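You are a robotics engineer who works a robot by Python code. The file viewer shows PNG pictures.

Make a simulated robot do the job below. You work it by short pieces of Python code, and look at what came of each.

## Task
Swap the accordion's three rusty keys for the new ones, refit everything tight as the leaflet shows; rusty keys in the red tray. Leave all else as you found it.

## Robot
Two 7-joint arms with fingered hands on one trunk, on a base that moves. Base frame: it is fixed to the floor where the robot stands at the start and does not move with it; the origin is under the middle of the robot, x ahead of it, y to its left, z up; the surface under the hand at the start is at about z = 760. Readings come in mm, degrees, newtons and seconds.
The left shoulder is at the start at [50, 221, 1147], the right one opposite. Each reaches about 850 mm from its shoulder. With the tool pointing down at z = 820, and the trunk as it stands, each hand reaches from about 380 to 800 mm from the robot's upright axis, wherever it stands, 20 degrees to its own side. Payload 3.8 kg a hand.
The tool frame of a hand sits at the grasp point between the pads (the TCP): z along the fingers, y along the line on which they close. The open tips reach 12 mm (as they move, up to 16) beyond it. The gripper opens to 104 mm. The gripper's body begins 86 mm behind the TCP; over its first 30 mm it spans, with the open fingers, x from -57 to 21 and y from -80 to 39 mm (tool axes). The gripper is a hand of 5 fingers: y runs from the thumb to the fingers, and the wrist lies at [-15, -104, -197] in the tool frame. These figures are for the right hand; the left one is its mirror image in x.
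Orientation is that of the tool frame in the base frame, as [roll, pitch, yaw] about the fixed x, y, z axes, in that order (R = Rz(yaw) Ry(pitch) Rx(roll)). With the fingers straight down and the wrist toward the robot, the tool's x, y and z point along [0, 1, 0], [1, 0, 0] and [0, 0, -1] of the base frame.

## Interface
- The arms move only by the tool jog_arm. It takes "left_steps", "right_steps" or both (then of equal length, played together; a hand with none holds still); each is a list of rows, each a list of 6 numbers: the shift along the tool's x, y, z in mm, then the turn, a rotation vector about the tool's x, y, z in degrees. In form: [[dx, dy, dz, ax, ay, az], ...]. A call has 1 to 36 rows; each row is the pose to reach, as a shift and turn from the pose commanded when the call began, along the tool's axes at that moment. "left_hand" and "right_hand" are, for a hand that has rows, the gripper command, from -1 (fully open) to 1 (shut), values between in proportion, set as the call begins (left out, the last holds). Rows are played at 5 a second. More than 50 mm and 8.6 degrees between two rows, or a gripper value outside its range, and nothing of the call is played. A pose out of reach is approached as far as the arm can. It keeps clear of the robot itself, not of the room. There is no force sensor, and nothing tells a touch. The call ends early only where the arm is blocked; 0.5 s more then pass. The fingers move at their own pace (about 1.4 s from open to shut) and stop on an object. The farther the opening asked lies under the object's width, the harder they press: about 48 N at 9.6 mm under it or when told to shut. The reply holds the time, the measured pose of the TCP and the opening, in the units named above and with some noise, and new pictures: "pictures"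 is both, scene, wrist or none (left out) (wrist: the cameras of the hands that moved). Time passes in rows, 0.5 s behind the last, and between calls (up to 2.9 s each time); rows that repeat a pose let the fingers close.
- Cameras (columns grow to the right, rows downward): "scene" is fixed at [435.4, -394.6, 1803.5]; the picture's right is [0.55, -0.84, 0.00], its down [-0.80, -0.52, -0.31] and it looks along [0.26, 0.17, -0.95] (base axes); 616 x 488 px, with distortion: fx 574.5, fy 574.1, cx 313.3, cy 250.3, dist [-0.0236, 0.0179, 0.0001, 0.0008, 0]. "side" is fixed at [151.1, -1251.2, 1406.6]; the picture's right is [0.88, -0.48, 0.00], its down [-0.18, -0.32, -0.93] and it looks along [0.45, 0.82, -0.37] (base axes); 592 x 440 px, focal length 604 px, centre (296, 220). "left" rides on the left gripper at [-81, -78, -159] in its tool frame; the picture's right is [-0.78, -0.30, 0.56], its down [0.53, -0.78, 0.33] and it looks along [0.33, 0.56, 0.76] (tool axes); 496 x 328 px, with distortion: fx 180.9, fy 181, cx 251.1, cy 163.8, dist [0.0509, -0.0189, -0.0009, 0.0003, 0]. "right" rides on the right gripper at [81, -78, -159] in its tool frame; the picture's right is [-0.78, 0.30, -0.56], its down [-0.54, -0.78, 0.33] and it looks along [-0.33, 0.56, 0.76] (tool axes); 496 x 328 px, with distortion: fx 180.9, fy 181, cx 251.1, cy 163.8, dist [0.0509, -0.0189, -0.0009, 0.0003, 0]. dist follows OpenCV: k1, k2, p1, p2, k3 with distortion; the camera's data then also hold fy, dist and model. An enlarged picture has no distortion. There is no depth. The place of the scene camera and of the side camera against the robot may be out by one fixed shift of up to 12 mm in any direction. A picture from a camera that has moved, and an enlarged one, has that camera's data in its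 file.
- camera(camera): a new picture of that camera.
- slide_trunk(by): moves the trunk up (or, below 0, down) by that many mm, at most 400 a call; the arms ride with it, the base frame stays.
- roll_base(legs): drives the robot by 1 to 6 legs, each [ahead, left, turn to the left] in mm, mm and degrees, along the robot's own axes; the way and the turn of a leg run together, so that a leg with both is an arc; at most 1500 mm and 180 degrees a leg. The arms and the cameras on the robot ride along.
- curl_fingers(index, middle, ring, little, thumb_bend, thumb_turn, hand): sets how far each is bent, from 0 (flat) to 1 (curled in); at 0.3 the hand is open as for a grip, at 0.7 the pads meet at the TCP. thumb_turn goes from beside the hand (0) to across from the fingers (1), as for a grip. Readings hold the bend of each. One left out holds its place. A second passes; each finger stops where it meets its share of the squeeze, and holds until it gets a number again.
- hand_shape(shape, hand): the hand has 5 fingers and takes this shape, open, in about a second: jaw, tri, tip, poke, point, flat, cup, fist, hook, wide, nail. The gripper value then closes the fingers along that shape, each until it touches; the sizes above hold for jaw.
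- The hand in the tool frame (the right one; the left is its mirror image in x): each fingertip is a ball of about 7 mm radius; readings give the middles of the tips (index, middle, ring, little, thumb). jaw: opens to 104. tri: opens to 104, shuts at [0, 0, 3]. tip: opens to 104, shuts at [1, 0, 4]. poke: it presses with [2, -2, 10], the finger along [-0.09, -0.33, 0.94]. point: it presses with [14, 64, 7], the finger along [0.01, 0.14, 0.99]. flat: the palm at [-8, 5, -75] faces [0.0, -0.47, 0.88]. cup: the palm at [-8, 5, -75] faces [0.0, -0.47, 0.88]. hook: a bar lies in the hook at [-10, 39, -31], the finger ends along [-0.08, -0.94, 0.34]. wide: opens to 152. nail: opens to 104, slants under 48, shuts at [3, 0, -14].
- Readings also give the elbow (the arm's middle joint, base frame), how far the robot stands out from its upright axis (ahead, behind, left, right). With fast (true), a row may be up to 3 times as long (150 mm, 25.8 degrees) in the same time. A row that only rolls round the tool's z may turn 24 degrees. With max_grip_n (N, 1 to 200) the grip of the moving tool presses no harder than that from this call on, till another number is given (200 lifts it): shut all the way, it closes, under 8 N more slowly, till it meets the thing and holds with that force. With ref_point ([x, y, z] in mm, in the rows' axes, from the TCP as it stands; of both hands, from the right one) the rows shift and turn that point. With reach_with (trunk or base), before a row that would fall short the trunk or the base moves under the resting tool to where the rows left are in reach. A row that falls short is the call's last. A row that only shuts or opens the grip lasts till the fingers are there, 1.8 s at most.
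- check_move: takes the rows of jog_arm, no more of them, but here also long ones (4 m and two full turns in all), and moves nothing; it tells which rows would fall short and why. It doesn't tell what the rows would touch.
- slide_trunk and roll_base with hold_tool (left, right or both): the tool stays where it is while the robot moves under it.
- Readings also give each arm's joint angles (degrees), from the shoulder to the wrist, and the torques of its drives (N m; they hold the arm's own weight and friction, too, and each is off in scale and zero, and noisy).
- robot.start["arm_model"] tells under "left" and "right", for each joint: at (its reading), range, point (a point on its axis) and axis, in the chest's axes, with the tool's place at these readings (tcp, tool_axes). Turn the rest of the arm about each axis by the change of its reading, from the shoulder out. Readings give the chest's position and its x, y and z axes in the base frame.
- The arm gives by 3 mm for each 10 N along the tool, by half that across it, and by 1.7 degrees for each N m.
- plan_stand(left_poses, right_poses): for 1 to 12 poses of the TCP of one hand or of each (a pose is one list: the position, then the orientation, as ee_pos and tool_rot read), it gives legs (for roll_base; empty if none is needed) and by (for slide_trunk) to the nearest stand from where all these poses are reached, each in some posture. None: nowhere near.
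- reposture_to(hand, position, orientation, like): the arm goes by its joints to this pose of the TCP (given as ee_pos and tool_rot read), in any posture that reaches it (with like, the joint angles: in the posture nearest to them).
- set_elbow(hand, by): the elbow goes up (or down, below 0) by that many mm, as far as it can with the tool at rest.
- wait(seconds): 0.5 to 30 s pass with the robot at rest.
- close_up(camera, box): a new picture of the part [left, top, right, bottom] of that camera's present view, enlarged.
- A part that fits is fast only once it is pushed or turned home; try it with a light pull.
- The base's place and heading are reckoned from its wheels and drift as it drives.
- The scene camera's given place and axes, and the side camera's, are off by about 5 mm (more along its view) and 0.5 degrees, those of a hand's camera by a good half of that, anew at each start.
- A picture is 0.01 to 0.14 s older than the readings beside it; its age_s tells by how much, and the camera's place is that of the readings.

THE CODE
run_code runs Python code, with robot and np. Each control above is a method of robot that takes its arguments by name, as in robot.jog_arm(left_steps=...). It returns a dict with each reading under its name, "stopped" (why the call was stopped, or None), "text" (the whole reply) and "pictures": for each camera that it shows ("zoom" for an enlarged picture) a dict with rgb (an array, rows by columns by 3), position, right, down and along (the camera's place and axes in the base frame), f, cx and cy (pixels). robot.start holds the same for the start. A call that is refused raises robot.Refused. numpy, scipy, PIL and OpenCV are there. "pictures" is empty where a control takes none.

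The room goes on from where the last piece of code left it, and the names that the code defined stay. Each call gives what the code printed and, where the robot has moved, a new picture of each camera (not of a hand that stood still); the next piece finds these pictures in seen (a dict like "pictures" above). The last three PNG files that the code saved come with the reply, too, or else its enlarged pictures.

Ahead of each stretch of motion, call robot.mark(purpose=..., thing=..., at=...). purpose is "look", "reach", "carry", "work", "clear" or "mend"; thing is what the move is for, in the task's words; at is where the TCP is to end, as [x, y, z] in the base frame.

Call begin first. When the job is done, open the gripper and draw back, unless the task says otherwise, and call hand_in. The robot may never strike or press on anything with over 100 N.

Request:
begin()

```text
The code runs in /workdir/runs/start0.
clock: 0.0
left_ee_pos: [551.4, 47.3, 1133.8]
left_tool_rot: [179.9, 0.0, 90.1]
left_finger_gap: 103.7
left_shape: jaw
left_bend: [0.3, 0.3, 0.3, 0.3, 0.3, 0.97]
left_fingertips: [[-5.5, 57.9, 3.2], [10.9, 59.4, 4.0], [28.1, 59.6, -0.3], [43.4, 57.1, -19.1], [-0.5, -59.1, 2.5]]
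left_joint angles: [107.5, 25.1, -71.5, 91.1, -114.9, 96.5, -119.8]
left_joint torques: [15.06, -0.26, 7.57, -1.12, -0.53, -0.29, -0.06]
left_elbow: [323.3, 320.8, 1201.5]
right_ee_pos: [426.4, -386.4, 1162.4]
right_tool_rot: [179.9, 0.2, 89.9]
right_finger_gap: 103.7
right_shape: jaw
right_bend: [0.3, 0.3, 0.3, 0.3, 0.3, 0.97]
right_fingertips: [[6.4, 57.7, 3.2], [-11.2, 59.1, 3.8], [-28.3, 59.5, 0.2], [-43.3, 57.7, -19.2], [-0.6, -59.3, 2.1]]
right_joint angles: [50.8, 73.0, 3.4, 111.8, 77.7, -104.8, 21.0]
right_joint torques: [7.03, 7.93, 5.15, 0.05, -0.31, 0.7, 0.04]
right_elbow: [128.5, -504.1, 1104.7]
trunk travel left (down, up): [-225.0, 231.0]
robot x, y, heading: [1.7, -1.0, 0.0]
stands out: [628.0, 317.0, 406.0, 560.0]
chest position: [4.2, 11.9, 1153.2]
chest axes: [[0.9909, -0.0015, -0.1348], [0.0, 0.9999, -0.0109], [0.1348, 0.0108, 0.9908]]
at 0 s; pictures: scene, right, left, side
```

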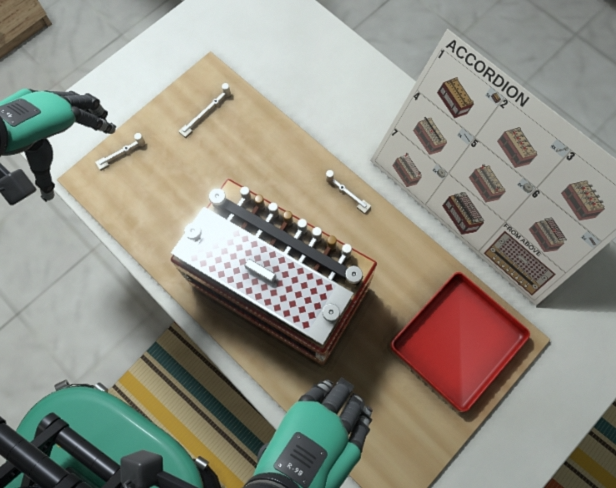

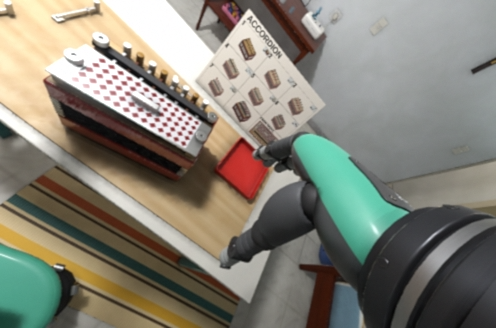

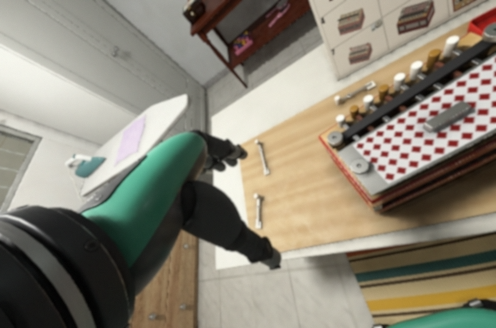

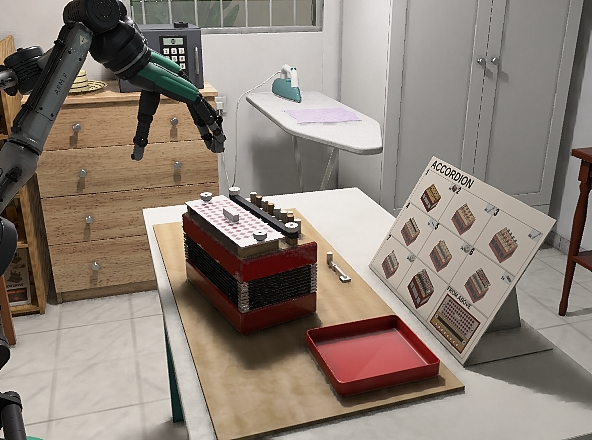

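```python
from PIL import Image
import cv2
def save(p,name,scale=1):
    im=Image.fromarray(p['rgb'])
    if scale!=1: im=im.resize((int(im.width*scale),int(im.height*scale)),Image.LANCZOS)
    im.save(name)
r=robot.close_up(camera='scene',box=[370,20,616,310]); print(r['text']); save(r['pictures']['zoom'],'a.png')
r=robot.close_up(camera='scene',box=[160,165,390,370]); save(r['pictures']['zoom'],'b.png')
r=robot.close_up(camera='side',box=[360,150,570,370]); save(r['pictures']['zoom'],'c.png')
print({k:v for k,v in r['pictures']['zoom'].items() if k!='rgb'})
print(robot.start.keys())
print(robot.start['arm_model'])
```

```text
1.67 times; it has an f, cx and cy of its own
{'position': array([  151.1, -1251.2,  1406.6]), 'right': array([ 0.8773, -0.4799,  0.    ]), 'down': array([-0.1764, -0.3225, -0.93  ]), 'along': array([ 0.4463,  0.8159, -0.3675]), 'f': 1208.9, 'cx': 0.0, 'cy': 140.0, 'age_s': 0.039}
dict_keys(['stopped', 'text', 'clock', 'left_ee_pos', 'left_tool_rot', 'left_finger_gap', 'left_shape', 'left_bend', 'left_fingertips', 'left_joint angles', 'left_joint torques', 'left_elbow', 'right_ee_pos', 'right_tool_rot', 'right_finger_gap', 'right_shape', 'right_bend', 'right_fingertips', 'right_joint angles', 'right_joint torques', 'right_elbow', 'trunk travel left (down, up)', 'robot x, y, heading', 'stands out', 'chest position', 'chest axes', 'pictures', 'arm_model'])
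{'left': {'at': [107.5, 25.13, -71.49, 91.12, -114.89, 96.48, -119.78], 'range': [[-66.0, 170.0], [-23.0, 147.0], [-147.0, 147.0], [2.0, 144.0], [-164.0, 164.0], [-115.0, 115.0], [-172.0, 172.0]], 'point': [[46.9, 139.6, 1.2], [46.8, 208.6, 1.9], [122.5, 245.7, 25.7], [307.9, 306.6, 93.4], [362.5, 227.3, 144.4], [424.0, 33.1, 235.3], [462.6, 34.1, 196.1]], 'axis': [[0.0015, -0.9999, -0.0108], [-0.2949, -0.0107, 0.9555], [-0.8645, -0.4231, -0.2715], [0.4089, -0.2774, -0.8694], [-0.2756, 0.8707, -0.4074], [0.6171, 0.4852, 0.6195], [-0.7012, -0.0181, 0.7127]], 'slides': [False, False, False, False, False, False, False], 'tcp': [553.4, 22.6, 53.1], 'tool_axes': [[-0.0035, 0.9998, 0.022], [0.9914, 0.0005, 0.131], [0.1309, 0.0223, -0.9911]]}, 'right': {'at': [50.78, 72.97, 3.43, 111.85, 77.73, -104.82, 20.98], 'range': [[-66.0, 170.0], [-23.0, 147.0], [-147.0, 147.0], [2.0, 144.0], [-164.0, 164.0], [-115.0, 115.0], [-172.0, 172.0]], 'point': [[47.3, -164.5, -2.1], [47.4, -233.6, -2.9], [67.3, -317.1, -20.1], [131.3, -512.8, -36.5], [192.8, -504.5, 53.1], [296.5, -430.6, 236.2], [335.0, -429.8, 197.0]], 'axis': [[0.0015, -0.9999, -0.0108], [-0.637, 0.0074, -0.7708], [0.2272, -0.9537, -0.1969], [-0.7733, -0.2996, 0.5587], [0.4648, 0.3314, 0.821], [0.2569, -0.9379, 0.2332], [0.7003, 0.0144, -0.7137]], 'slides': [False, False, False, False, False, False, False], 'tcp': [425.6, -412.0, 54.5], 'tool_axes': [[-0.0014, 0.9998, 0.0188], [0.9916, -0.0011, 0.1296], [0.1296, 0.0188, -0.9914]]}}
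at 0 s; pictures: a.png, b.png, c.png
```

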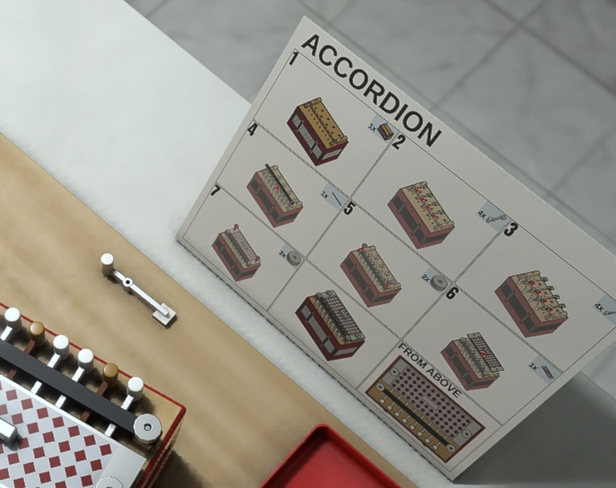

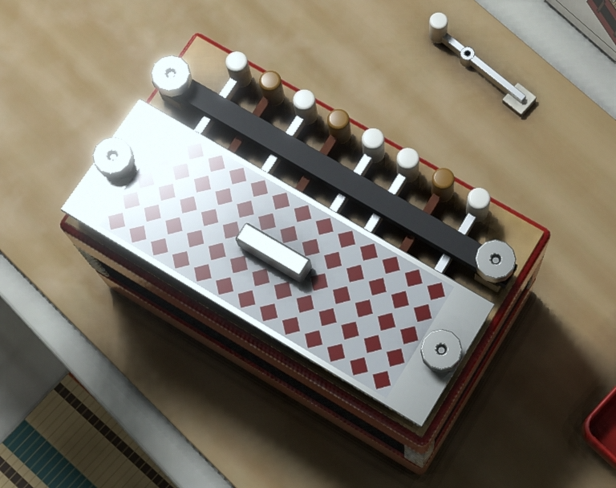

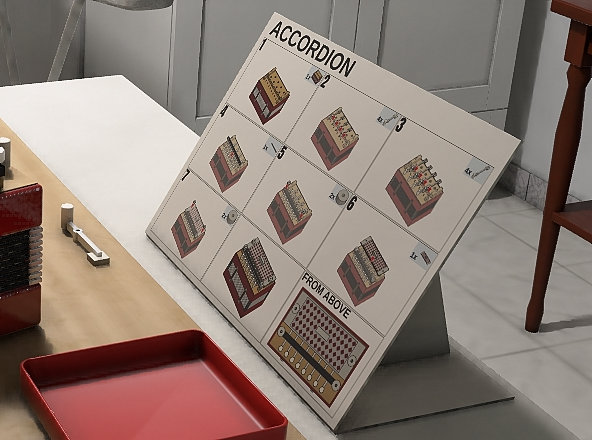

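```python
def zoom(cam,box):
    r=robot.close_up(camera=cam,box=[int(b) for b in box]); return r['pictures']['zoom']
def zc(cam,cx,cy,w=102):
    if cam=='scene': W,H=616,488
    elif cam=='side': W,H=592,440
    else: W,H=496,328
    h=w*H/W
    l=int(np.clip(cx-w/2,0,W-w)); t=int(np.clip(cy-h/2,0,H-h))
    return zoom(cam,[l,t,l+int(w),t+int(round(h))])
def grid(ps,name,cols=2):
    ims=[p['rgb'] if isinstance(p,dict) else p for p in ps]
    h=max(i.shape[0] for i in ims); w=max(i.shape[1] for i in ims)
    rows=(len(ims)+cols-1)//cols
    G=np.zeros((h*rows,w*cols,3),np.uint8)
    for k,i in enumerate(ims):
        G[(k//cols)*h:(k//cols)*h+i.shape[0],(k%cols)*w:(k%cols)*w+i.shape[1]]=i
    Image.fromarray(G).save(name)
grid([zc('scene',465,95),zc('scene',525,145),zc('scene',570,195),zc('scene',435,135)],'a.png')
grid([zc('scene',495,180),zc('scene',555,232),zc('scene',412,168),zc('scene',465,213)],'b.png')
grid([zc('scene',520,262),zc('side',455,315,98),zc('side',450,210,98),zc('side',500,250,98)],'c.png')
```

```text
at 0 s; pictures: a.png, b.png, c.png
```

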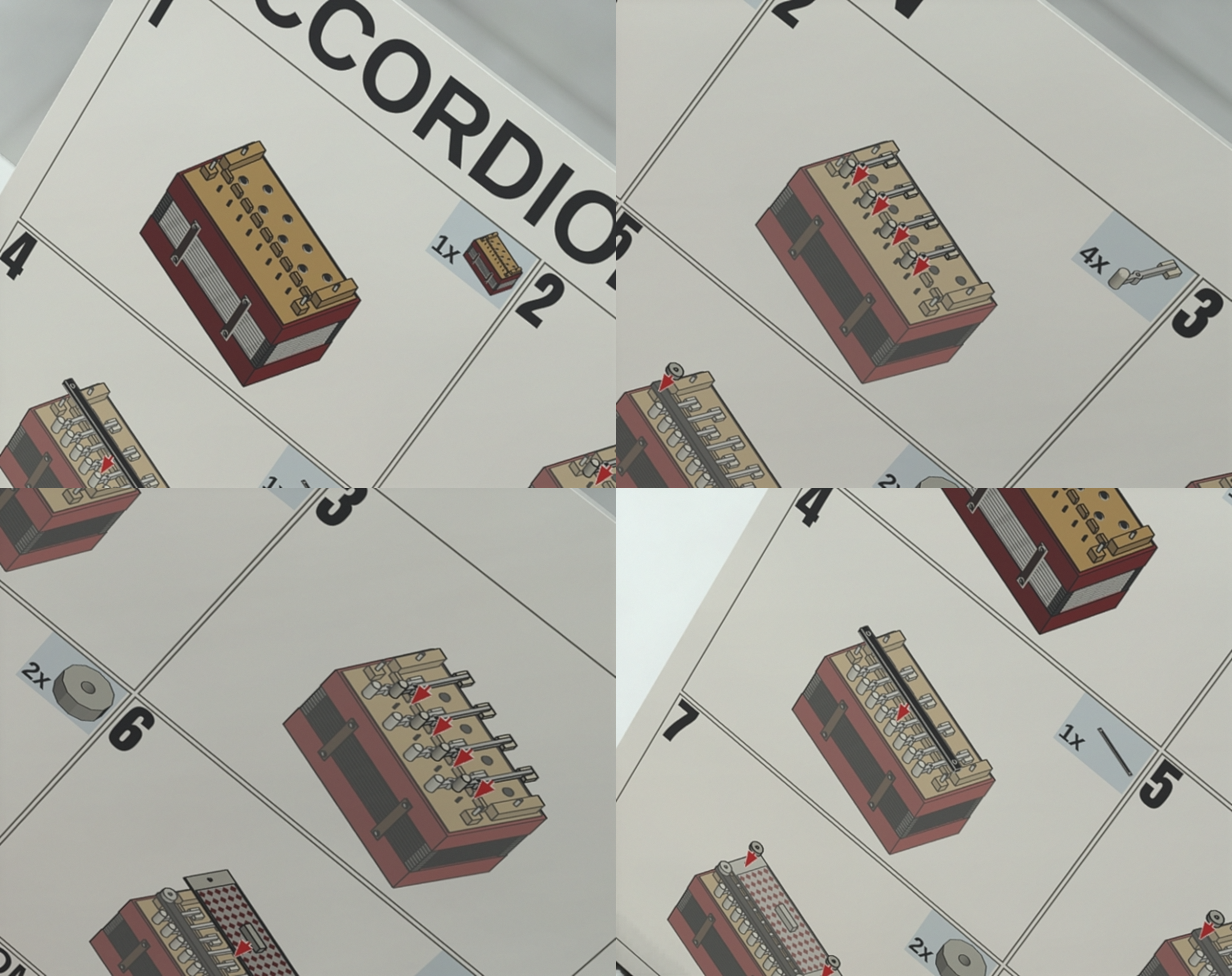

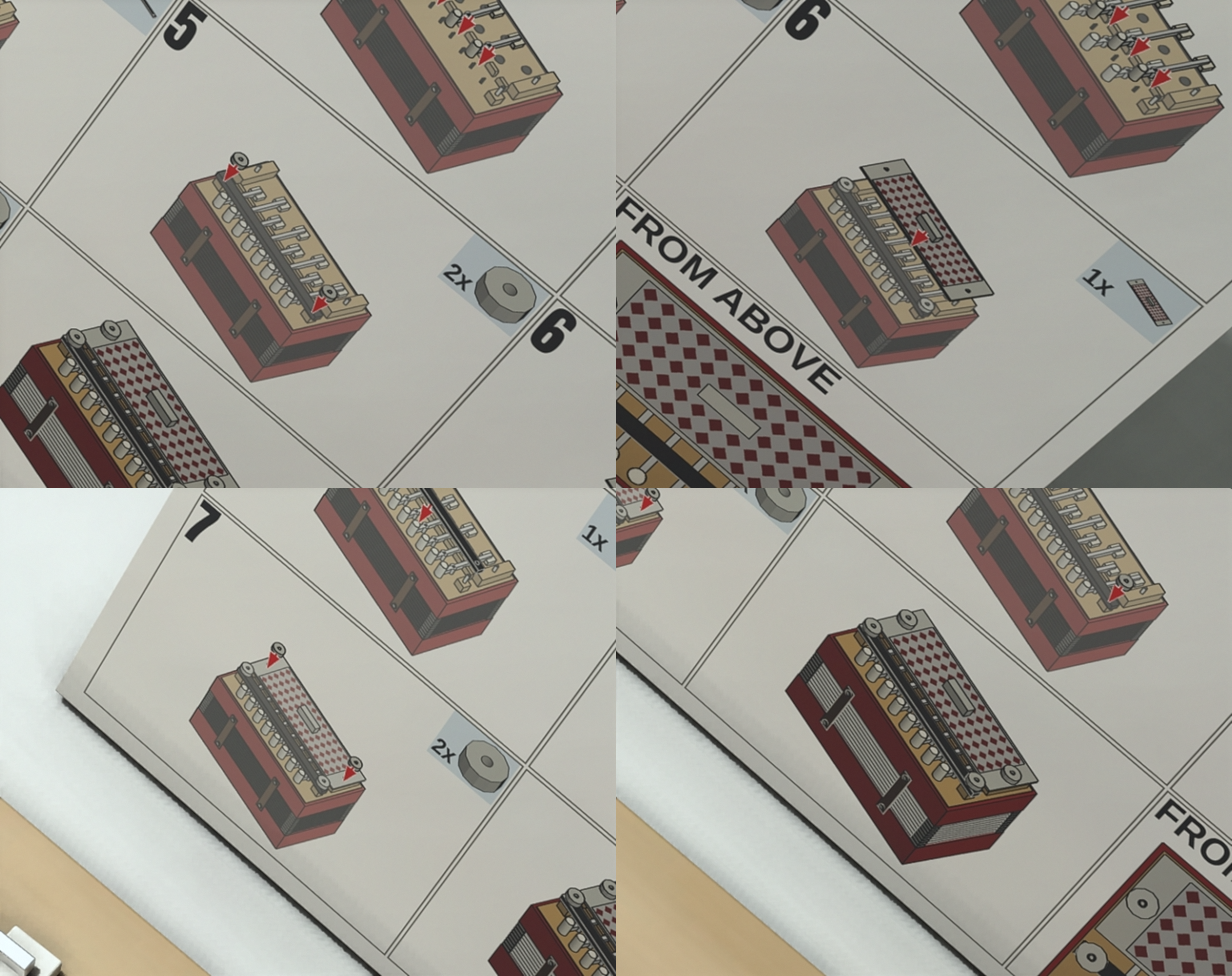

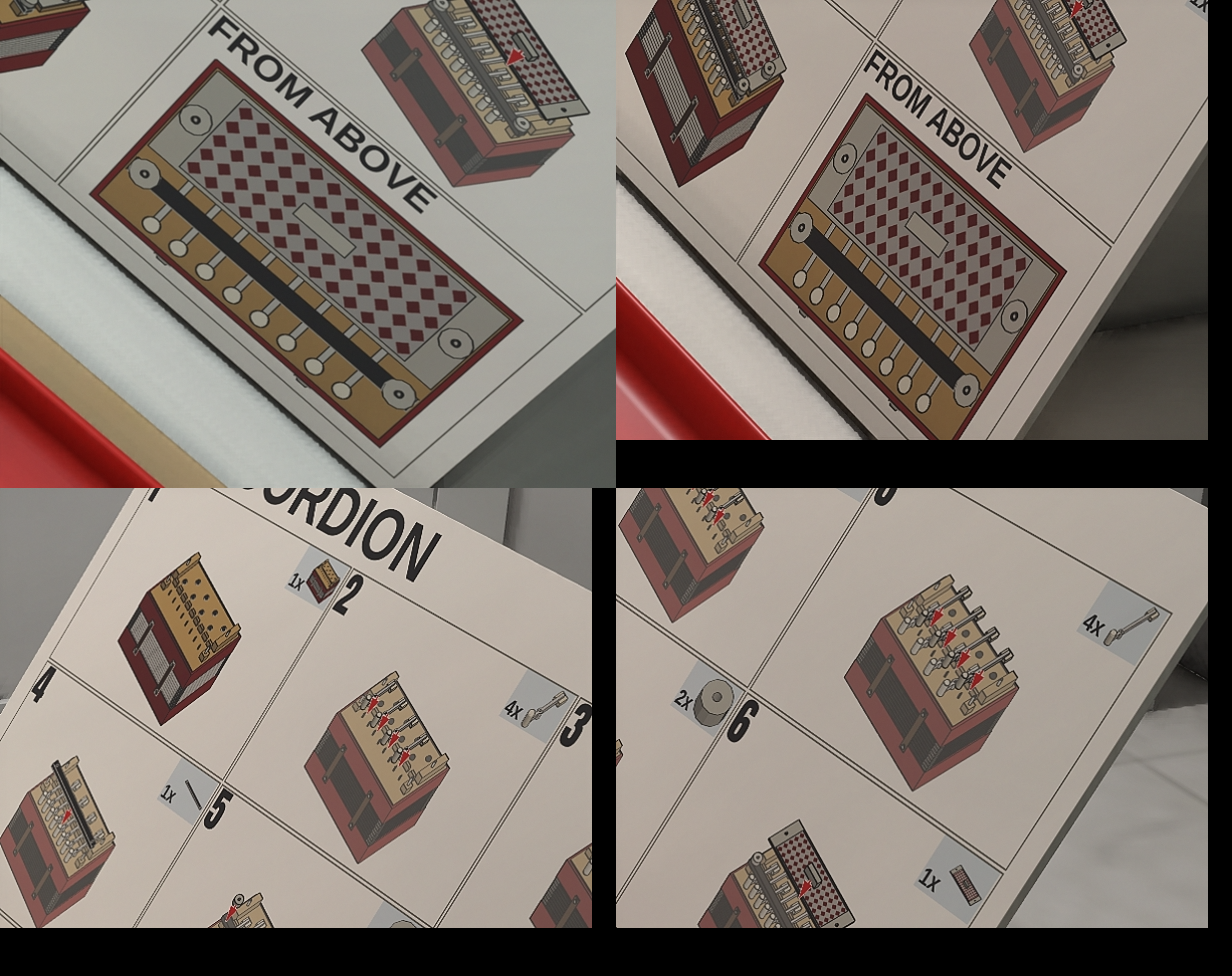

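```python
grid([zc('scene',225,210),zc('scene',280,235),zc('scene',335,265),zc('scene',325,310)],'a.png')
grid([zc('scene',120,150),zc('scene',205,110),zc('scene',348,192),zc('scene',260,275)],'b.png')
grid([zc('side',225,210,98),zc('side',275,230,98),zc('side',330,265,98),zc('side',250,265,160)],'c.png')
```

```text
at 0 s; pictures: a.png, b.png, c.png
```

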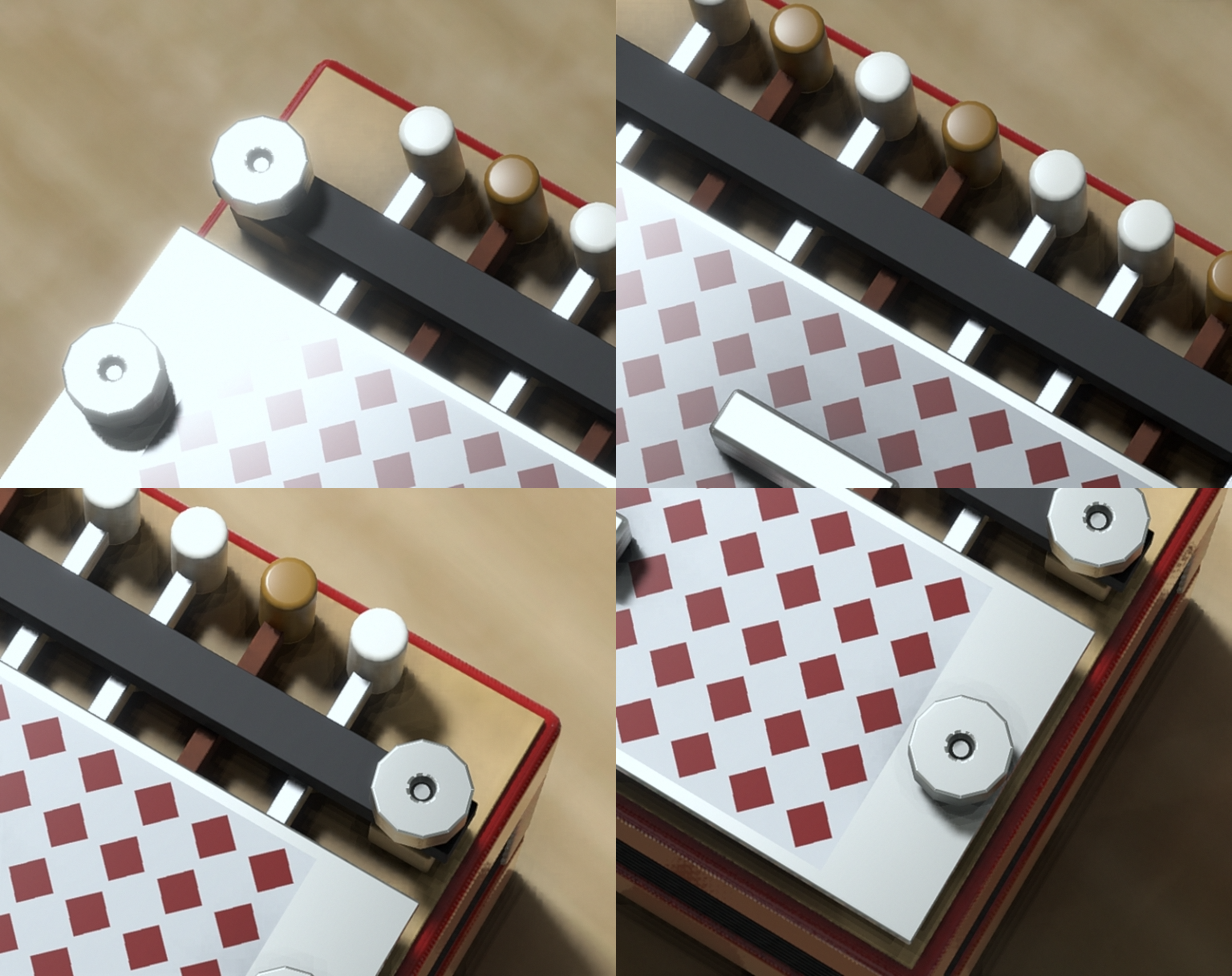

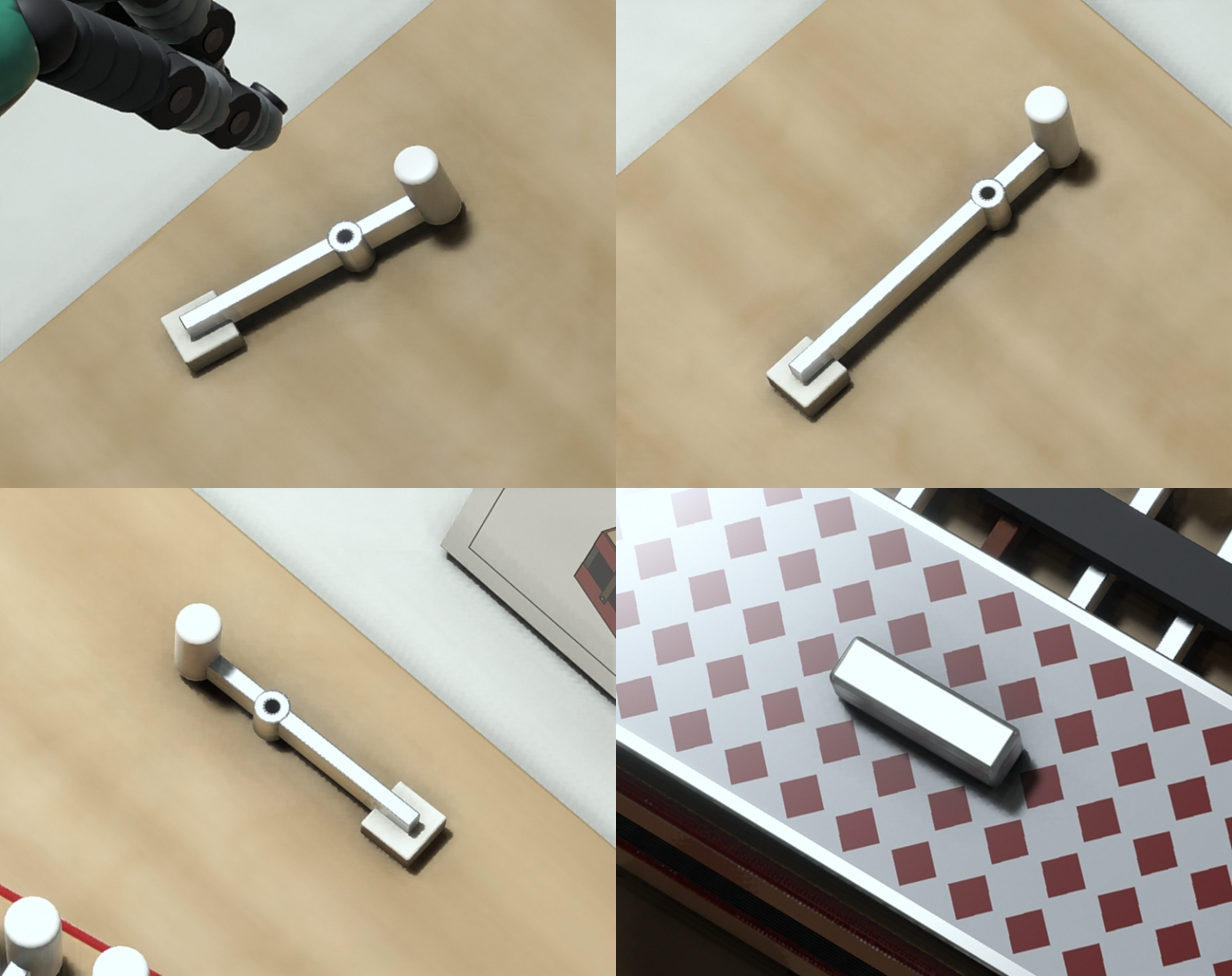

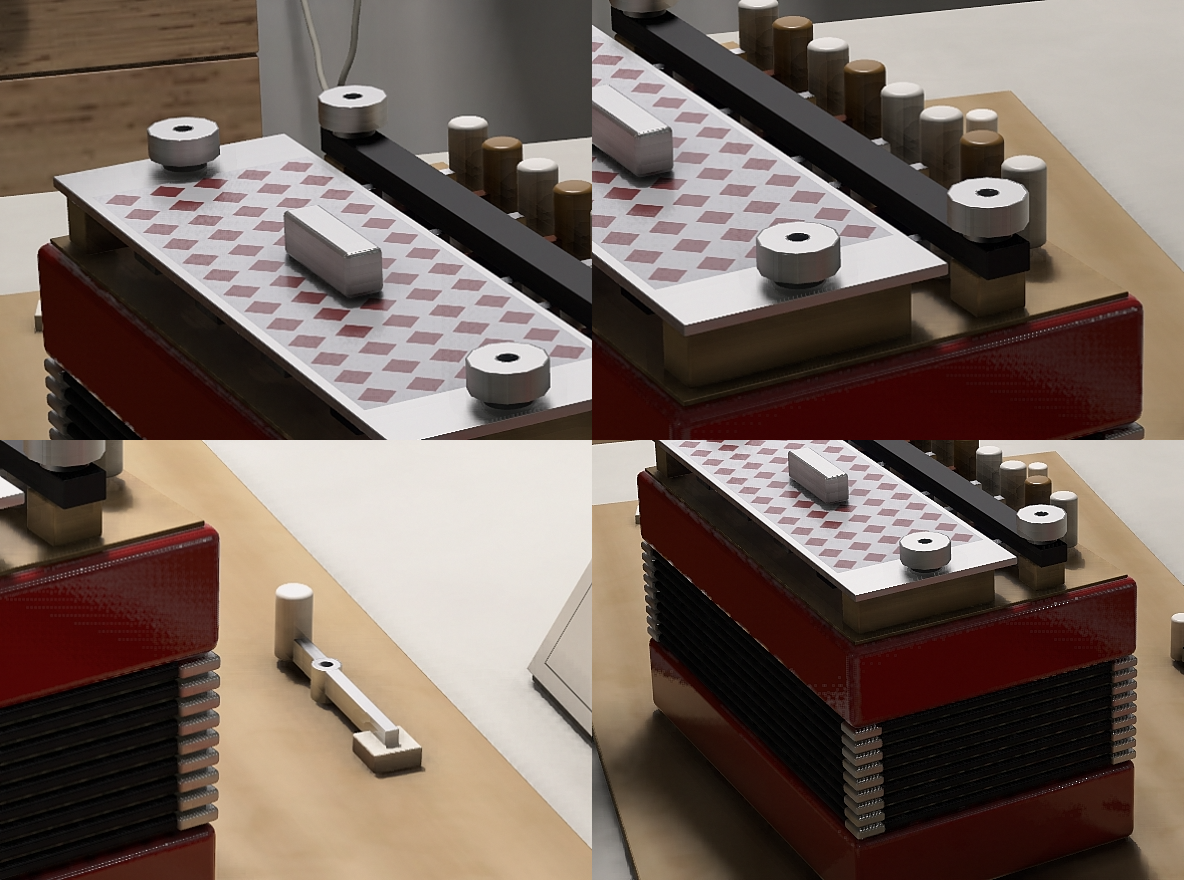

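```python
from scipy.spatial.transform import Rotation as Rot
np.set_printoptions(precision=2,suppress=True,linewidth=150)
def ray(p,u,v):
    d=p['right']*(u-p['cx'])/p['f']+p['down']*(v-p['cy'])/p['f']+p['along']
    return np.array(p['position'],float),d/np.linalg.norm(d)
def tri(*rays):
    A=np.zeros((3,3));b=np.zeros(3)
    for o,d in rays:
        M=np.eye(3)-np.outer(d,d);A+=M;b+=M@o
    x=np.linalg.solve(A,b)
    return x,[float(np.round(np.linalg.norm(np.cross(x-o,d)),2)) for o,d in rays]
def onz(r,z):
    o,d=r;return o+d*(z-o[2])/d[2]
def proj(p,X):
    X=np.asarray(X,float)-p['position']
    z=X@p['along'];return np.stack([p['cx']+p['f']*(X@p['right'])/z,p['cy']+p['f']*(X@p['down'])/z],-1)
S0=zc('scene',225,210);S1=zc('scene',280,235);S2=zc('scene',335,265);S3=zc('scene',325,310)
D0=zc('side',225,210,98);D1=zc('side',275,230,98);D2=zc('side',330,265,98)
K0=zc('scene',120,150);K1=zc('scene',205,110);K2=zc('scene',348,192);H0=zc('scene',260,275)
print({k:v for k,v in S0.items() if k!='rgb'})
print('G1',tri(ray(S0,113,367),ray(D0,183,128)))
print('B1',tri(ray(S0,260,160),ray(D0,352,96)))
print('G2',tri(ray(S3,344,258),ray(D1,206,237)))
print('B2',tri(ray(S2,422,301),ray(D1,396,192)))
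print('k3 button',tri(ray(K2,198,134),ray(D2,294,151)))
print('k3 hub',tri(ray(K2,271,218),ray(D2,326,224)))
print('grille corner',tri(ray(S3,292,453),ray(D1,95,327)),tri(ray(S3,477,143),ray(D1,356,263)),tri(ray(S0,181,227),ray(D0,283,134)))
print('key1 button',tri(ray(S0,426,131),ray(D0,468,122)))
print('key8 button',tri(ray(S2,379,145),ray(D1,432,162)))
for k in ['left','right']:
    print({kk:v for kk,v in robot.start['pictures'][k].items() if kk!='rgb'})
```

```text
{'position': array([ 435.4, -394.6, 1803.5]), 'right': array([ 0.55, -0.84,  0.  ]), 'down': array([-0.8 , -0.52, -0.31]), 'along': array([ 0.26,  0.17, -0.95]), 'f': 3451.5, 'cx': 839.3, 'cy': 489.6, 'age_s': 0.088}
G1 (array([580.82, -72.72, 977.31]), [6.08, 6.08])
B1 (array([647.4 , -70.68, 978.36]), [5.93, 5.93])
G2 (array([ 590.86, -319.04,  976.53]), [4.83, 4.83])
B2 (array([ 657.86, -316.85,  977.83]), [4.69, 4.69])
k3 button (array([ 845.01, -158.34,  814.31]), [5.5, 5.5])
k3 hub (array([ 840.4 , -189.56,  797.1 ]), [5.33, 5.33])
grille corner (array([ 546.63, -333.28,  961.28]), [4.47, 4.47]) (array([ 636.57, -329.88,  962.69]), [4.56, 4.56]) (array([624.41, -58.85, 963.67]), [6.05, 6.05])
key1 button (array([680.12, -99.77, 971.72]), [5.43, 5.43])
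key8 button (array([ 688.29, -285.37,  971.4 ]), [4.87, 4.87])
{'position': array([ 474.2,  -33.5, 1294.2]), 'right': array([-0.3 , -0.77, -0.56]), 'down': array([-0.78,  0.54, -0.33]), 'along': array([ 0.56,  0.34, -0.76]), 'f': 180.9, 'cx': 251.1, 'cy': 163.8, 'fy': 181.0, 'dist': array([ 0.05, -0.02, -0.  ,  0.  ,  0.  ]), 'model': 'radial', 'age_s': 0.035}
{'position': array([ 347.5, -305.1, 1322.1]), 'right': array([ 0.29, -0.78,  0.56]), 'down': array([-0.78, -0.53, -0.33]), 'along': array([ 0.56, -0.34, -0.76]), 'f': 180.9, 'cx': 251.1, 'cy': 163.8, 'fy': 181.0, 'dist': array([ 0.05, -0.02, -0.  ,  0.  ,  0.  ]), 'model': 'radial', 'age_s': 0.031}
at 0 s; pictures: 037_zoom.png, 038_zoom.png, 039_zoom.png
```

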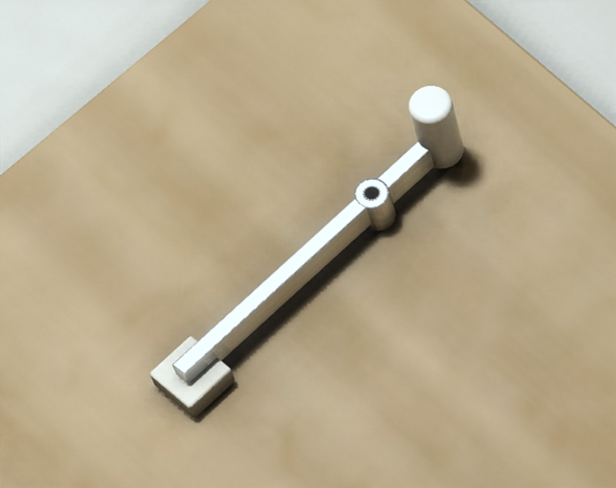

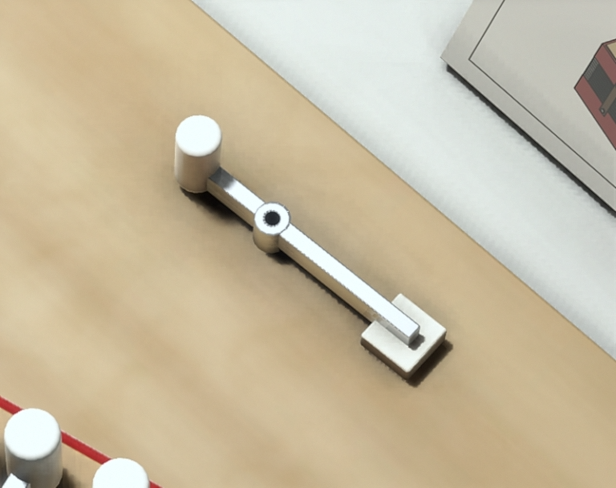

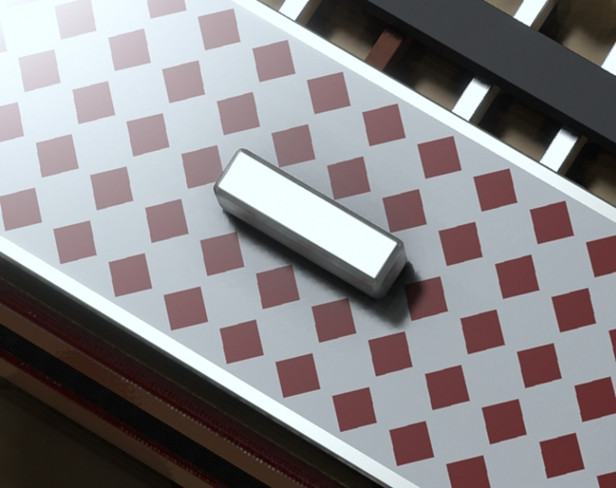

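```python
R0=zc('right',88,50,83);R1=zc('right',200,125,83);R2=zc('right',145,85,83);R3=zc('right',80,20,83)
L0=zc('left',350,150,83);L1=zc('left',460,45,83);L2=zc('left',260,160,83);L3=zc('left',260,210,83)
L4=zc('left',355,95,83);L5=zc('left',440,115,83)
grid([R0,R1,R2,R3],'a.png');grid([L0,L1,L2,L3,L4,L5],'b.png')
print(R0['rgb'].shape,{k:v for k,v in R0.items() if k!='rgb'})
```

```text
(324, 496, 3) {'position': array([ 347.5, -305.1, 1322.1]), 'right': array([ 0.29, -0.78,  0.56]), 'down': array([-0.78, -0.53, -0.33]), 'along': array([ 0.56, -0.34, -0.76]), 'f': 1097.3, 'cx': 1209.9, 'cy': 831.6, 'age_s': 0.031}
at 0 s; pictures: a.png, b.png
```

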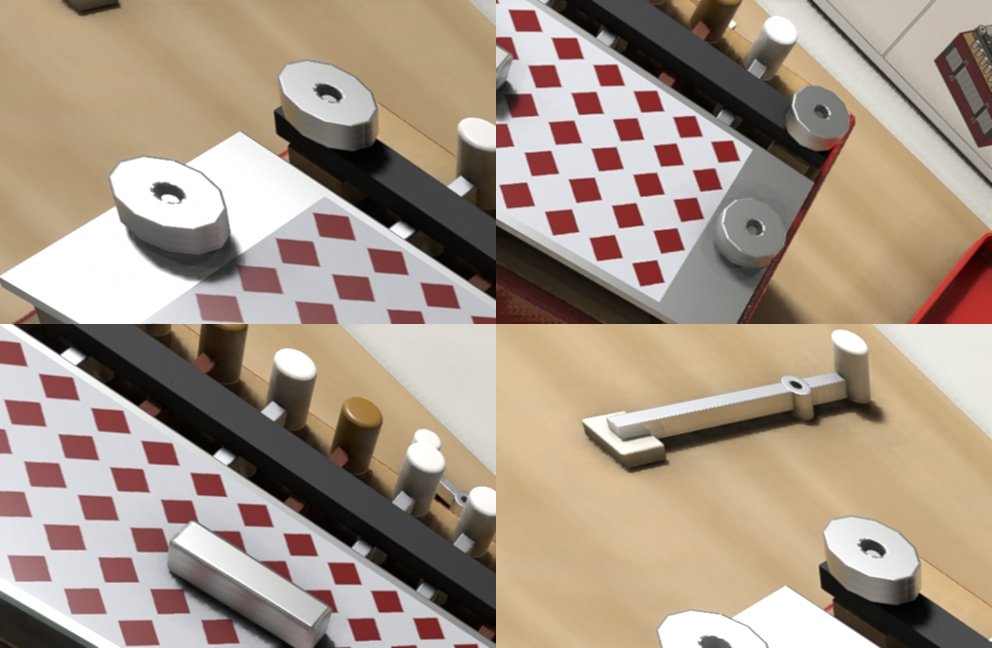

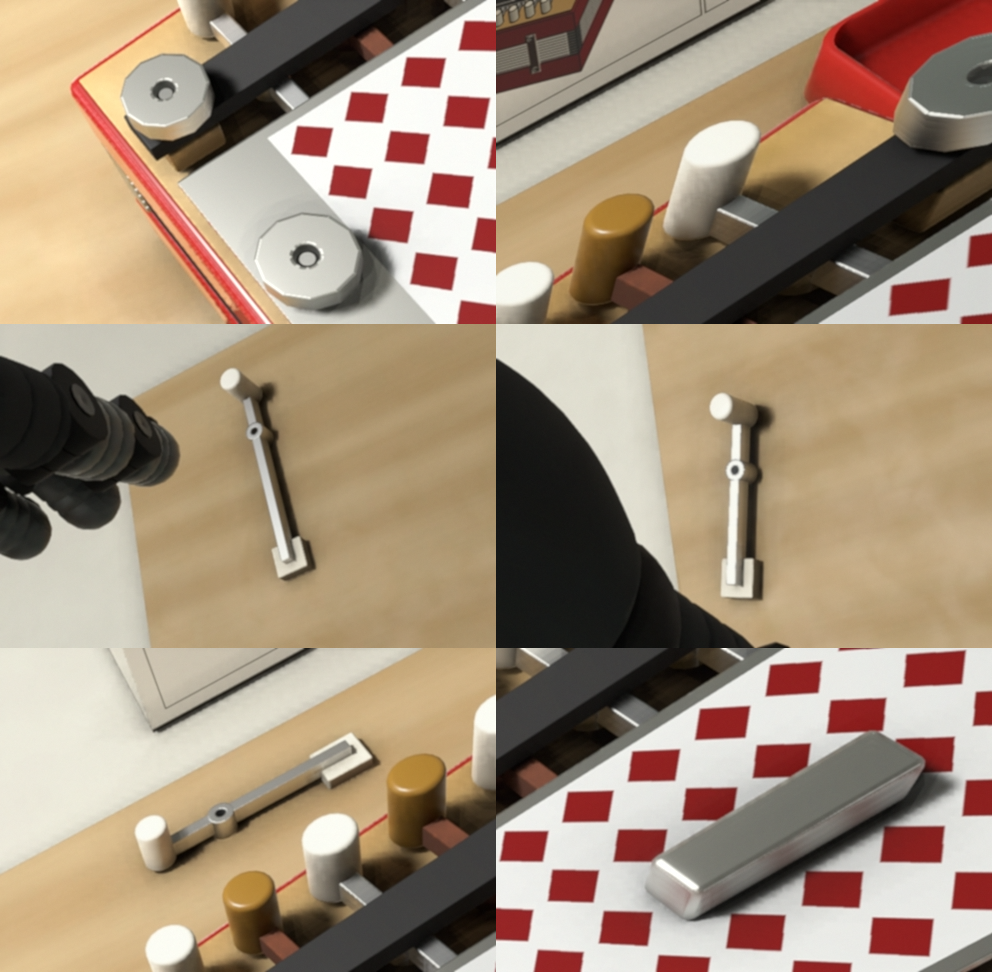

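```python
from scipy.optimize import least_squares
OBS=[] # (name,cam,pic,u,v,sig)
def ob(name,cam,p,u,v,s=1.5): OBS.append((name,cam,{k:v_ for k,v_ in p.items() if k!='rgb'},u,v,s))
for n,c,p,u,v in [('G1','scene',S0,113,367),('G1','side',D0,183,128),('B1','scene',S0,260,160),('B1','side',D0,352,96),
 ('G2','scene',S3,344,258),('G2','side',D1,206,237),('B2','scene',S2,422,301),('B2','side',D1,396,192),
 ('Cb','scene',K2,198,134),('Cb','side',D2,294,151),('Ch','scene',K2,271,218),('Ch','side',D2,326,224),
 ('gBR','scene',S3,292,453),('gBR','side',D1,95,327),('gFR','scene',S3,477,143),('gFR','side',D1,356,263),('gFL','scene',S0,181,227),('gFL','side',D0,283,134),
 ('k1','scene',S0,426,131),('k1','side',D0,468,122),('k8','scene',S2,379,145),('k8','side',D1,432,162),
 ('G1','right',R0,167,191),('B1','right',R0,327,93),('gFL','right',R0,240,131),('gBL','right',R0,2,276),('gBL','side',D0,54,177),
 ('B2','right',R1,326,112),('G2','right',R1,258,227),('gFR','right',R1,315,181),('k8','right',R1,283,30),
 ('Bh','right',R3,299,60),('Bb','right',R3,354,18),('B1','left',L0,162,91),('G1','left',L0,306,256),('gFL','left',L0,179,183),('k8','left',L1,228,143),
 ('Bb','left',L2,232,57),('Bh','left',L2,254,107),('Ab','left',L3,225,83),('Ah','left',L3,239,145),('Cb','left',L4,150,179),('Ch','left',L4,220,165),
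 ('Ab','scene',K0,416,163),('Ah','scene',K0,345,236),('Bb','scene',K1,431,103),('Bh','scene',K1,371,192)]:
    ob(n,c,p,u,v)
CAMS=['scene','side','left','right']
def corr(p,c):
    # c: 3 shift in camera axes, 3 rotvec (deg) in camera axes
    M=np.stack([p['right'],p['down'],p['along']],1)
    U,_,Vt=np.linalg.svd(M);M=U@Vt
    M2=M@Rot.from_rotvec(np.radians(c[3:6])).as_matrix()
    q=dict(p);q['position']=np.array(p['position'])+M@c[:3];q['right'],q['down'],q['along']=M2.T
    return q
KNOWN={}
def BA(verbose=True):
    global CAL,PT
    names=sorted({o[0] for o in OBS})
    x0=[]
    for n in names:
        x0.append(KNOWN[n][0] if n in KNOWN else tri(*[ray(o[2],o[3],o[4]) for o in OBS if o[0]==n])[0])
    x0=np.concatenate([np.zeros(24)]+x0)
    pri={'scene':[8,8,10,.5,.5,.5],'side':[8,8,10,.5,.5,.5],'left':[2,2,3,.3,.3,.3],'right':[2,2,3,.3,.3,.3]}
    def f(x):
        r=[]
        for n,c,p,u,v,s in OBS:
            k=CAMS.index(c);i=names.index(n)
            r+=list((proj(corr(p,x[6*k:6*k+6]),x[24+3*i:27+3*i])-[u,v])/s)
        for k,c in enumerate(CAMS): r+=list(x[6*k:6*k+6]/pri[c])
        for n in KNOWN:
            if n in names:
                i=names.index(n); r+=list((x[24+3*i:27+3*i]-KNOWN[n][0])/KNOWN[n][1])
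        return np.array(r)
    s=least_squares(f,x0)
    CAL={c:s.x[6*k:6*k+6] for k,c in enumerate(CAMS)}
    PT={n:s.x[24+3*i:27+3*i] for i,n in enumerate(names)}
    cov=np.linalg.inv(s.jac.T@s.jac);sd=np.sqrt(np.diag(cov))
    if verbose:
        for c in CAMS: print(c,CAL[c])
        for i,n in enumerate(names): print(n,PT[n],sd[24+3*i:27+3*i])
        res=s.fun[:2*len(OBS)].reshape(-1,2)
        print('rms',np.sqrt((res**2).mean()),[(o[0],o[1],r_.round(1)) for o,r_ in zip(OBS,res) if np.linalg.norm(r_)>2])
BA()
def Rm(rpy): return Rot.from_euler('xyz',rpy,degrees=True).as_matrix()
st=robot.start
for h in ['left','right']:
    T=np.array(st[h+'_ee_pos'])+np.array(st[h+'_fingertips'])@Rm(st[h+'_tool_rot']).T
    print(h,T,proj(corr(st['pictures']['scene'],CAL['scene']),T),proj(corr(st['pictures']['side'],CAL['side']),T),proj(corr(st['pictures'][h],CAL[h]),T))
```

```text
scene [ 3.84  6.22 -0.92  0.29 -0.29  0.04]
side [-0.26  4.8  -2.43 -0.21  0.51  0.08]
left [ 0.74 -0.05  0.34 -0.13  0.24 -0.25]
right [-0.29 -1.19 -1.81  0.13 -0.05  0.06]
Ab [718.74 210.85 792.79] [4.8  6.08 9.37]
Ah [687.64 220.79 780.92] [ 4.79  6.89 10.78]
B1 [655.   -66.94 964.7 ] [2.83 2.14 3.78]
B2 [ 663.43 -318.23  966.34] [2.73 2.13 3.39]
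Bb [906.88 131.33 794.57] [5.48 4.19 6.49]
Bh [874.24 135.92 778.97] [5.3  4.26 6.71]
Cb [ 856.07 -155.26  797.62] [4.23 2.56 4.94]
Ch [ 851.16 -186.93  780.26] [4.21 2.55 5.  ]
G1 [586.8  -69.78 964.78] [2.49 2.06 3.73]
G2 [ 595.49 -320.5   965.64] [2.45 2.08 3.34]
gBL [540.94 -59.43 950.75] [2.46 2.26 3.96]
gBR [ 550.56 -334.71  950.52] [2.33 2.13 3.43]
gFL [631.52 -55.51 950.62] [2.75 2.18 3.9 ]
gFR [ 641.85 -331.08  951.09] [2.66 2.17 3.45]
k1 [687.86 -96.75 958.24] [2.99 2.18 3.84]
k8 [ 694.64 -285.81  958.73] [2.9  2.12 3.47]
rms 0.3427793942148058 []
left [[ 609.32   41.9  1130.7 ]
 [ 610.79   58.3  1129.9 ]
 [ 610.95   75.5  1134.2 ]
 [ 608.39   90.8  1153.  ]
 [ 492.31   46.7  1131.2 ]] [[109.62 129.94]
 [101.02 123.5 ]
 [ 89.98 115.51]
 [ 74.31 103.61]
 [ 47.74 195.92]] [[193.46 108.62]
 [191.57 107.64]
 [188.91 104.46]
 [185.05  95.27]
 [141.43 113.17]] [[244.12 155.17]
 [234.35 161.56]
 [222.29 167.45]
 [203.42 170.76]
 [275.64 256.97]]
right [[ 484.12 -380.11 1159.28]
 [ 485.49 -397.72 1158.74]
 [ 485.85 -414.8  1162.4 ]
 [ 483.99 -429.73 1181.85]
 [ 367.1  -386.9  1160.2 ]] [[326.12 387.58]
 [340.38 395.62]
 [354.09 404.02]
 [366.49 412.57]
 [270.38 487.97]] [[210.67 145.17]
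 [215.75 147.95]
 [220.11 148.14]
 [222.23 137.91]
 [138.07 155.36]] [[257.36 155.37]
 [267.82 162.22]
 [279.36 168.06]
 [298.22 170.61]
 [228.04 256.52]]
at 0 s; pictures: none, as the robot has not moved
```

```python
def tips(st,h): return np.array(st[h+'_ee_pos'])+np.array(st[h+'_fingertips'])@Rm(st[h+'_tool_rot']).T
def overlay(p,cam,pts,rad=7,gain=1.0,col=(255,0,0)):
    q=corr(p,CAL[cam]);im=np.clip(255*(p['rgb']/255.)**(1/gain),0,255).astype(np.uint8).copy()
    for X in np.atleast_2d(pts):
        u=proj(q,X);z=(X-q['position'])@q['along']
        if z<=0 or np.abs(u).max()>5000: continue
        cv2.circle(im,(int(u[0]*16),int(u[1]*16)),int(16*max(1,rad*q['f']/z)),col,1,cv2.LINE_AA,4)
    return im
F=[(zc('scene',90,120),'scene','left'),(zc('scene',50,185),'scene','left'),(zc('scene',345,400),'scene','right'),(zc('side',178,135,98),'side','right')]
grid([overlay(p,c,tips(st,h),gain=1.8) for p,c,h in F],'a.png')
F2=[(zc('left',225,160,83),'left','left'),(zc('left',265,250,83),'left','left'),(zc('right',275,160,83),'right','right'),(zc('right',235,250,83),'right','right')]
grid([overlay(p,c,tips(st,h),gain=1.8) for p,c,h in F2],'b.png')
```

```text
at 0 s; pictures: a.png, b.png
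```

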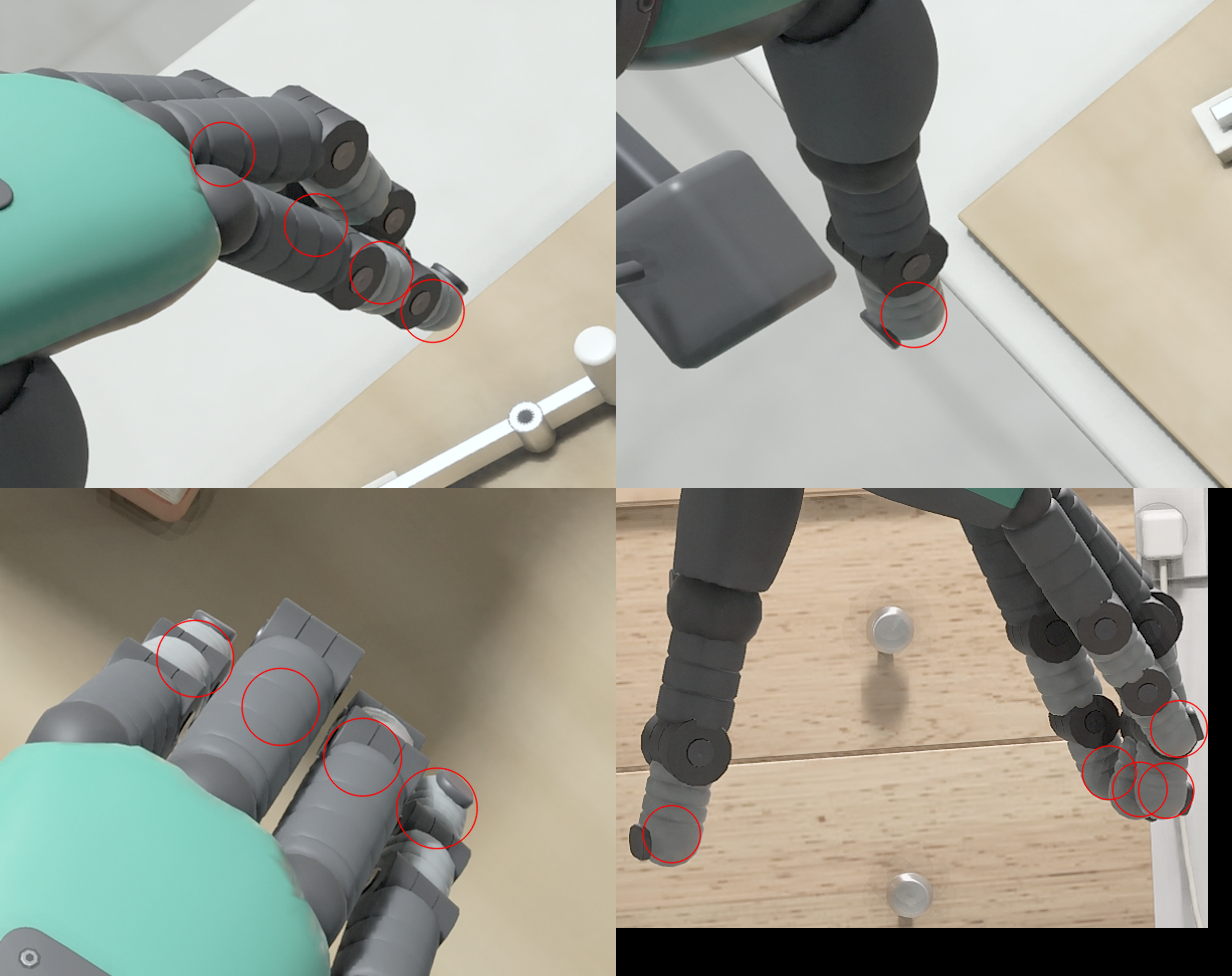

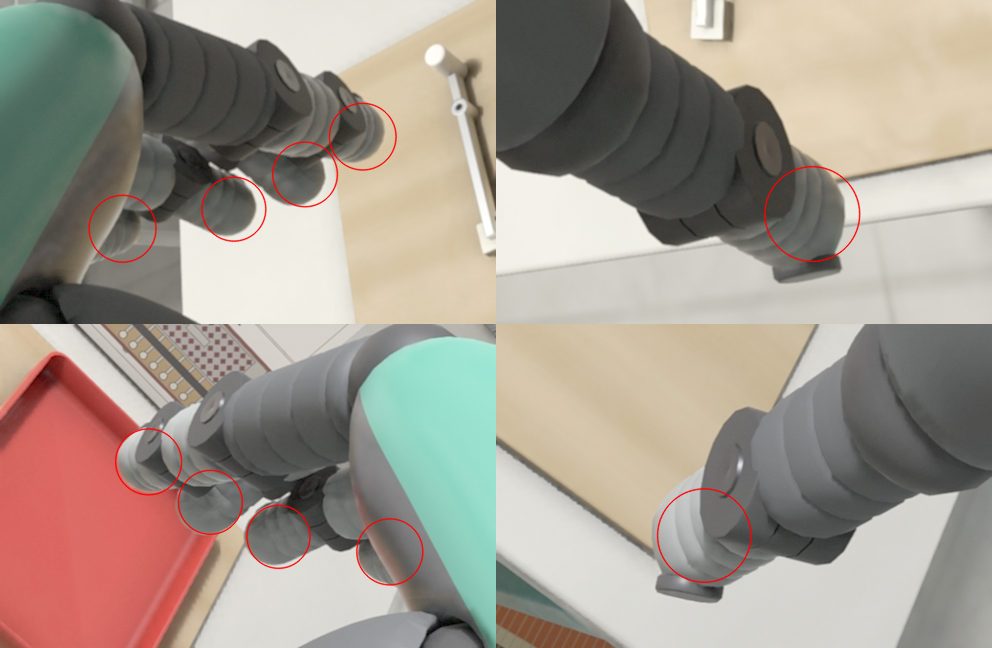

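```python
tl=tips(st,'left');tr=tips(st,'right')
for i,n in enumerate('imrlt'):
    KNOWN['L'+n]=(tl[i],0.5);KNOWN['R'+n]=(tr[i],0.5)
ob('Li','scene',F[0][0],434,303,3);ob('Lt','scene',F[1][0],296,307,3)
ob('Rt','side',F[3][0],55,348,3);ob('Rr','side',F[3][0],549,302,3);ob('Ri','side',F[3][0],492,284,4)
ob('Ri','scene',F[2][0],197,168,6)
ob('Li','left',F2[0][0],352,132,3);ob('Lm','left',F2[0][0],293,173,3);ob('Lr','left',F2[0][0],225,205,3);ob('Lt','left',F2[1][0],303,213,4)
ob('Ri','right',F2[2][0],149,137,3);ob('Rm','right',F2[2][0],211,179,3);ob('Rr','right',F2[2][0],278,211,3);ob('Rt','right',F2[3][0],204,211,4)
BA()
```

```text
scene [ 2.92  5.11  0.43  0.15 -0.25 -0.07]
side [ 1.54  4.06 -1.64 -0.26  0.39  0.15]
left [ 2.49  0.22  0.88 -0.19  0.29 -0.34]
right [-0.19 -1.29 -1.49  0.07 -0.08 -0.05]
Ab [715.76 207.72 794.65] [2.77 3.84 6.49]
Ah [684.66 217.24 783.34] [2.82 4.48 7.59]
B1 [653.42 -67.94 965.02] [0.99 0.67 1.54]
B2 [ 662.5  -318.39  966.41] [1.  0.7 1.3]
Bb [903.78 129.57 795.04] [2.93 2.16 3.76]
Bh [871.17 134.01 779.65] [2.83 2.22 3.9 ]
Cb [ 854.01 -155.9   797.88] [2.02 1.07 2.48]
Ch [ 849.18 -187.52  780.55] [2.03 1.09 2.51]
G1 [585.45 -70.85 965.25] [0.81 0.62 1.46]
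G2 [ 594.67 -320.75  965.84] [0.84 0.67 1.18]
Li [ 609.46   41.83 1130.75] [0.42 0.41 0.45]
Lm [ 610.73   58.52 1129.98] [0.45 0.44 0.46]
Lr [ 611.01   75.4  1134.18] [0.45 0.44 0.46]
Lt [ 492.27   46.72 1131.21] [0.4  0.42 0.48]
Ri [ 484.12 -380.14 1159.33] [0.41 0.41 0.44]
Rm [ 485.4  -397.84 1158.75] [0.45 0.44 0.46]
Rr [ 485.86 -414.72 1162.45] [0.42 0.43 0.43]
Rt [ 367.08 -386.81 1160.06] [0.41 0.43 0.44]
gBL [539.63 -60.66 951.39] [0.97 1.03 1.69]
gBR [ 549.8  -335.06  950.85] [0.82 0.77 1.22]
gFL [629.96 -56.62 951.06] [0.96 0.69 1.6 ]
gFR [ 640.95 -331.27  951.23] [0.98 0.73 1.31]
k1 [686.3  -97.55 958.48] [1.13 0.83 1.71]
k8 [ 693.56 -286.    958.73] [1.1  0.7  1.41]
rms 0.32398302792377165 []
at 0 s; pictures: none, as the robot has not moved
```

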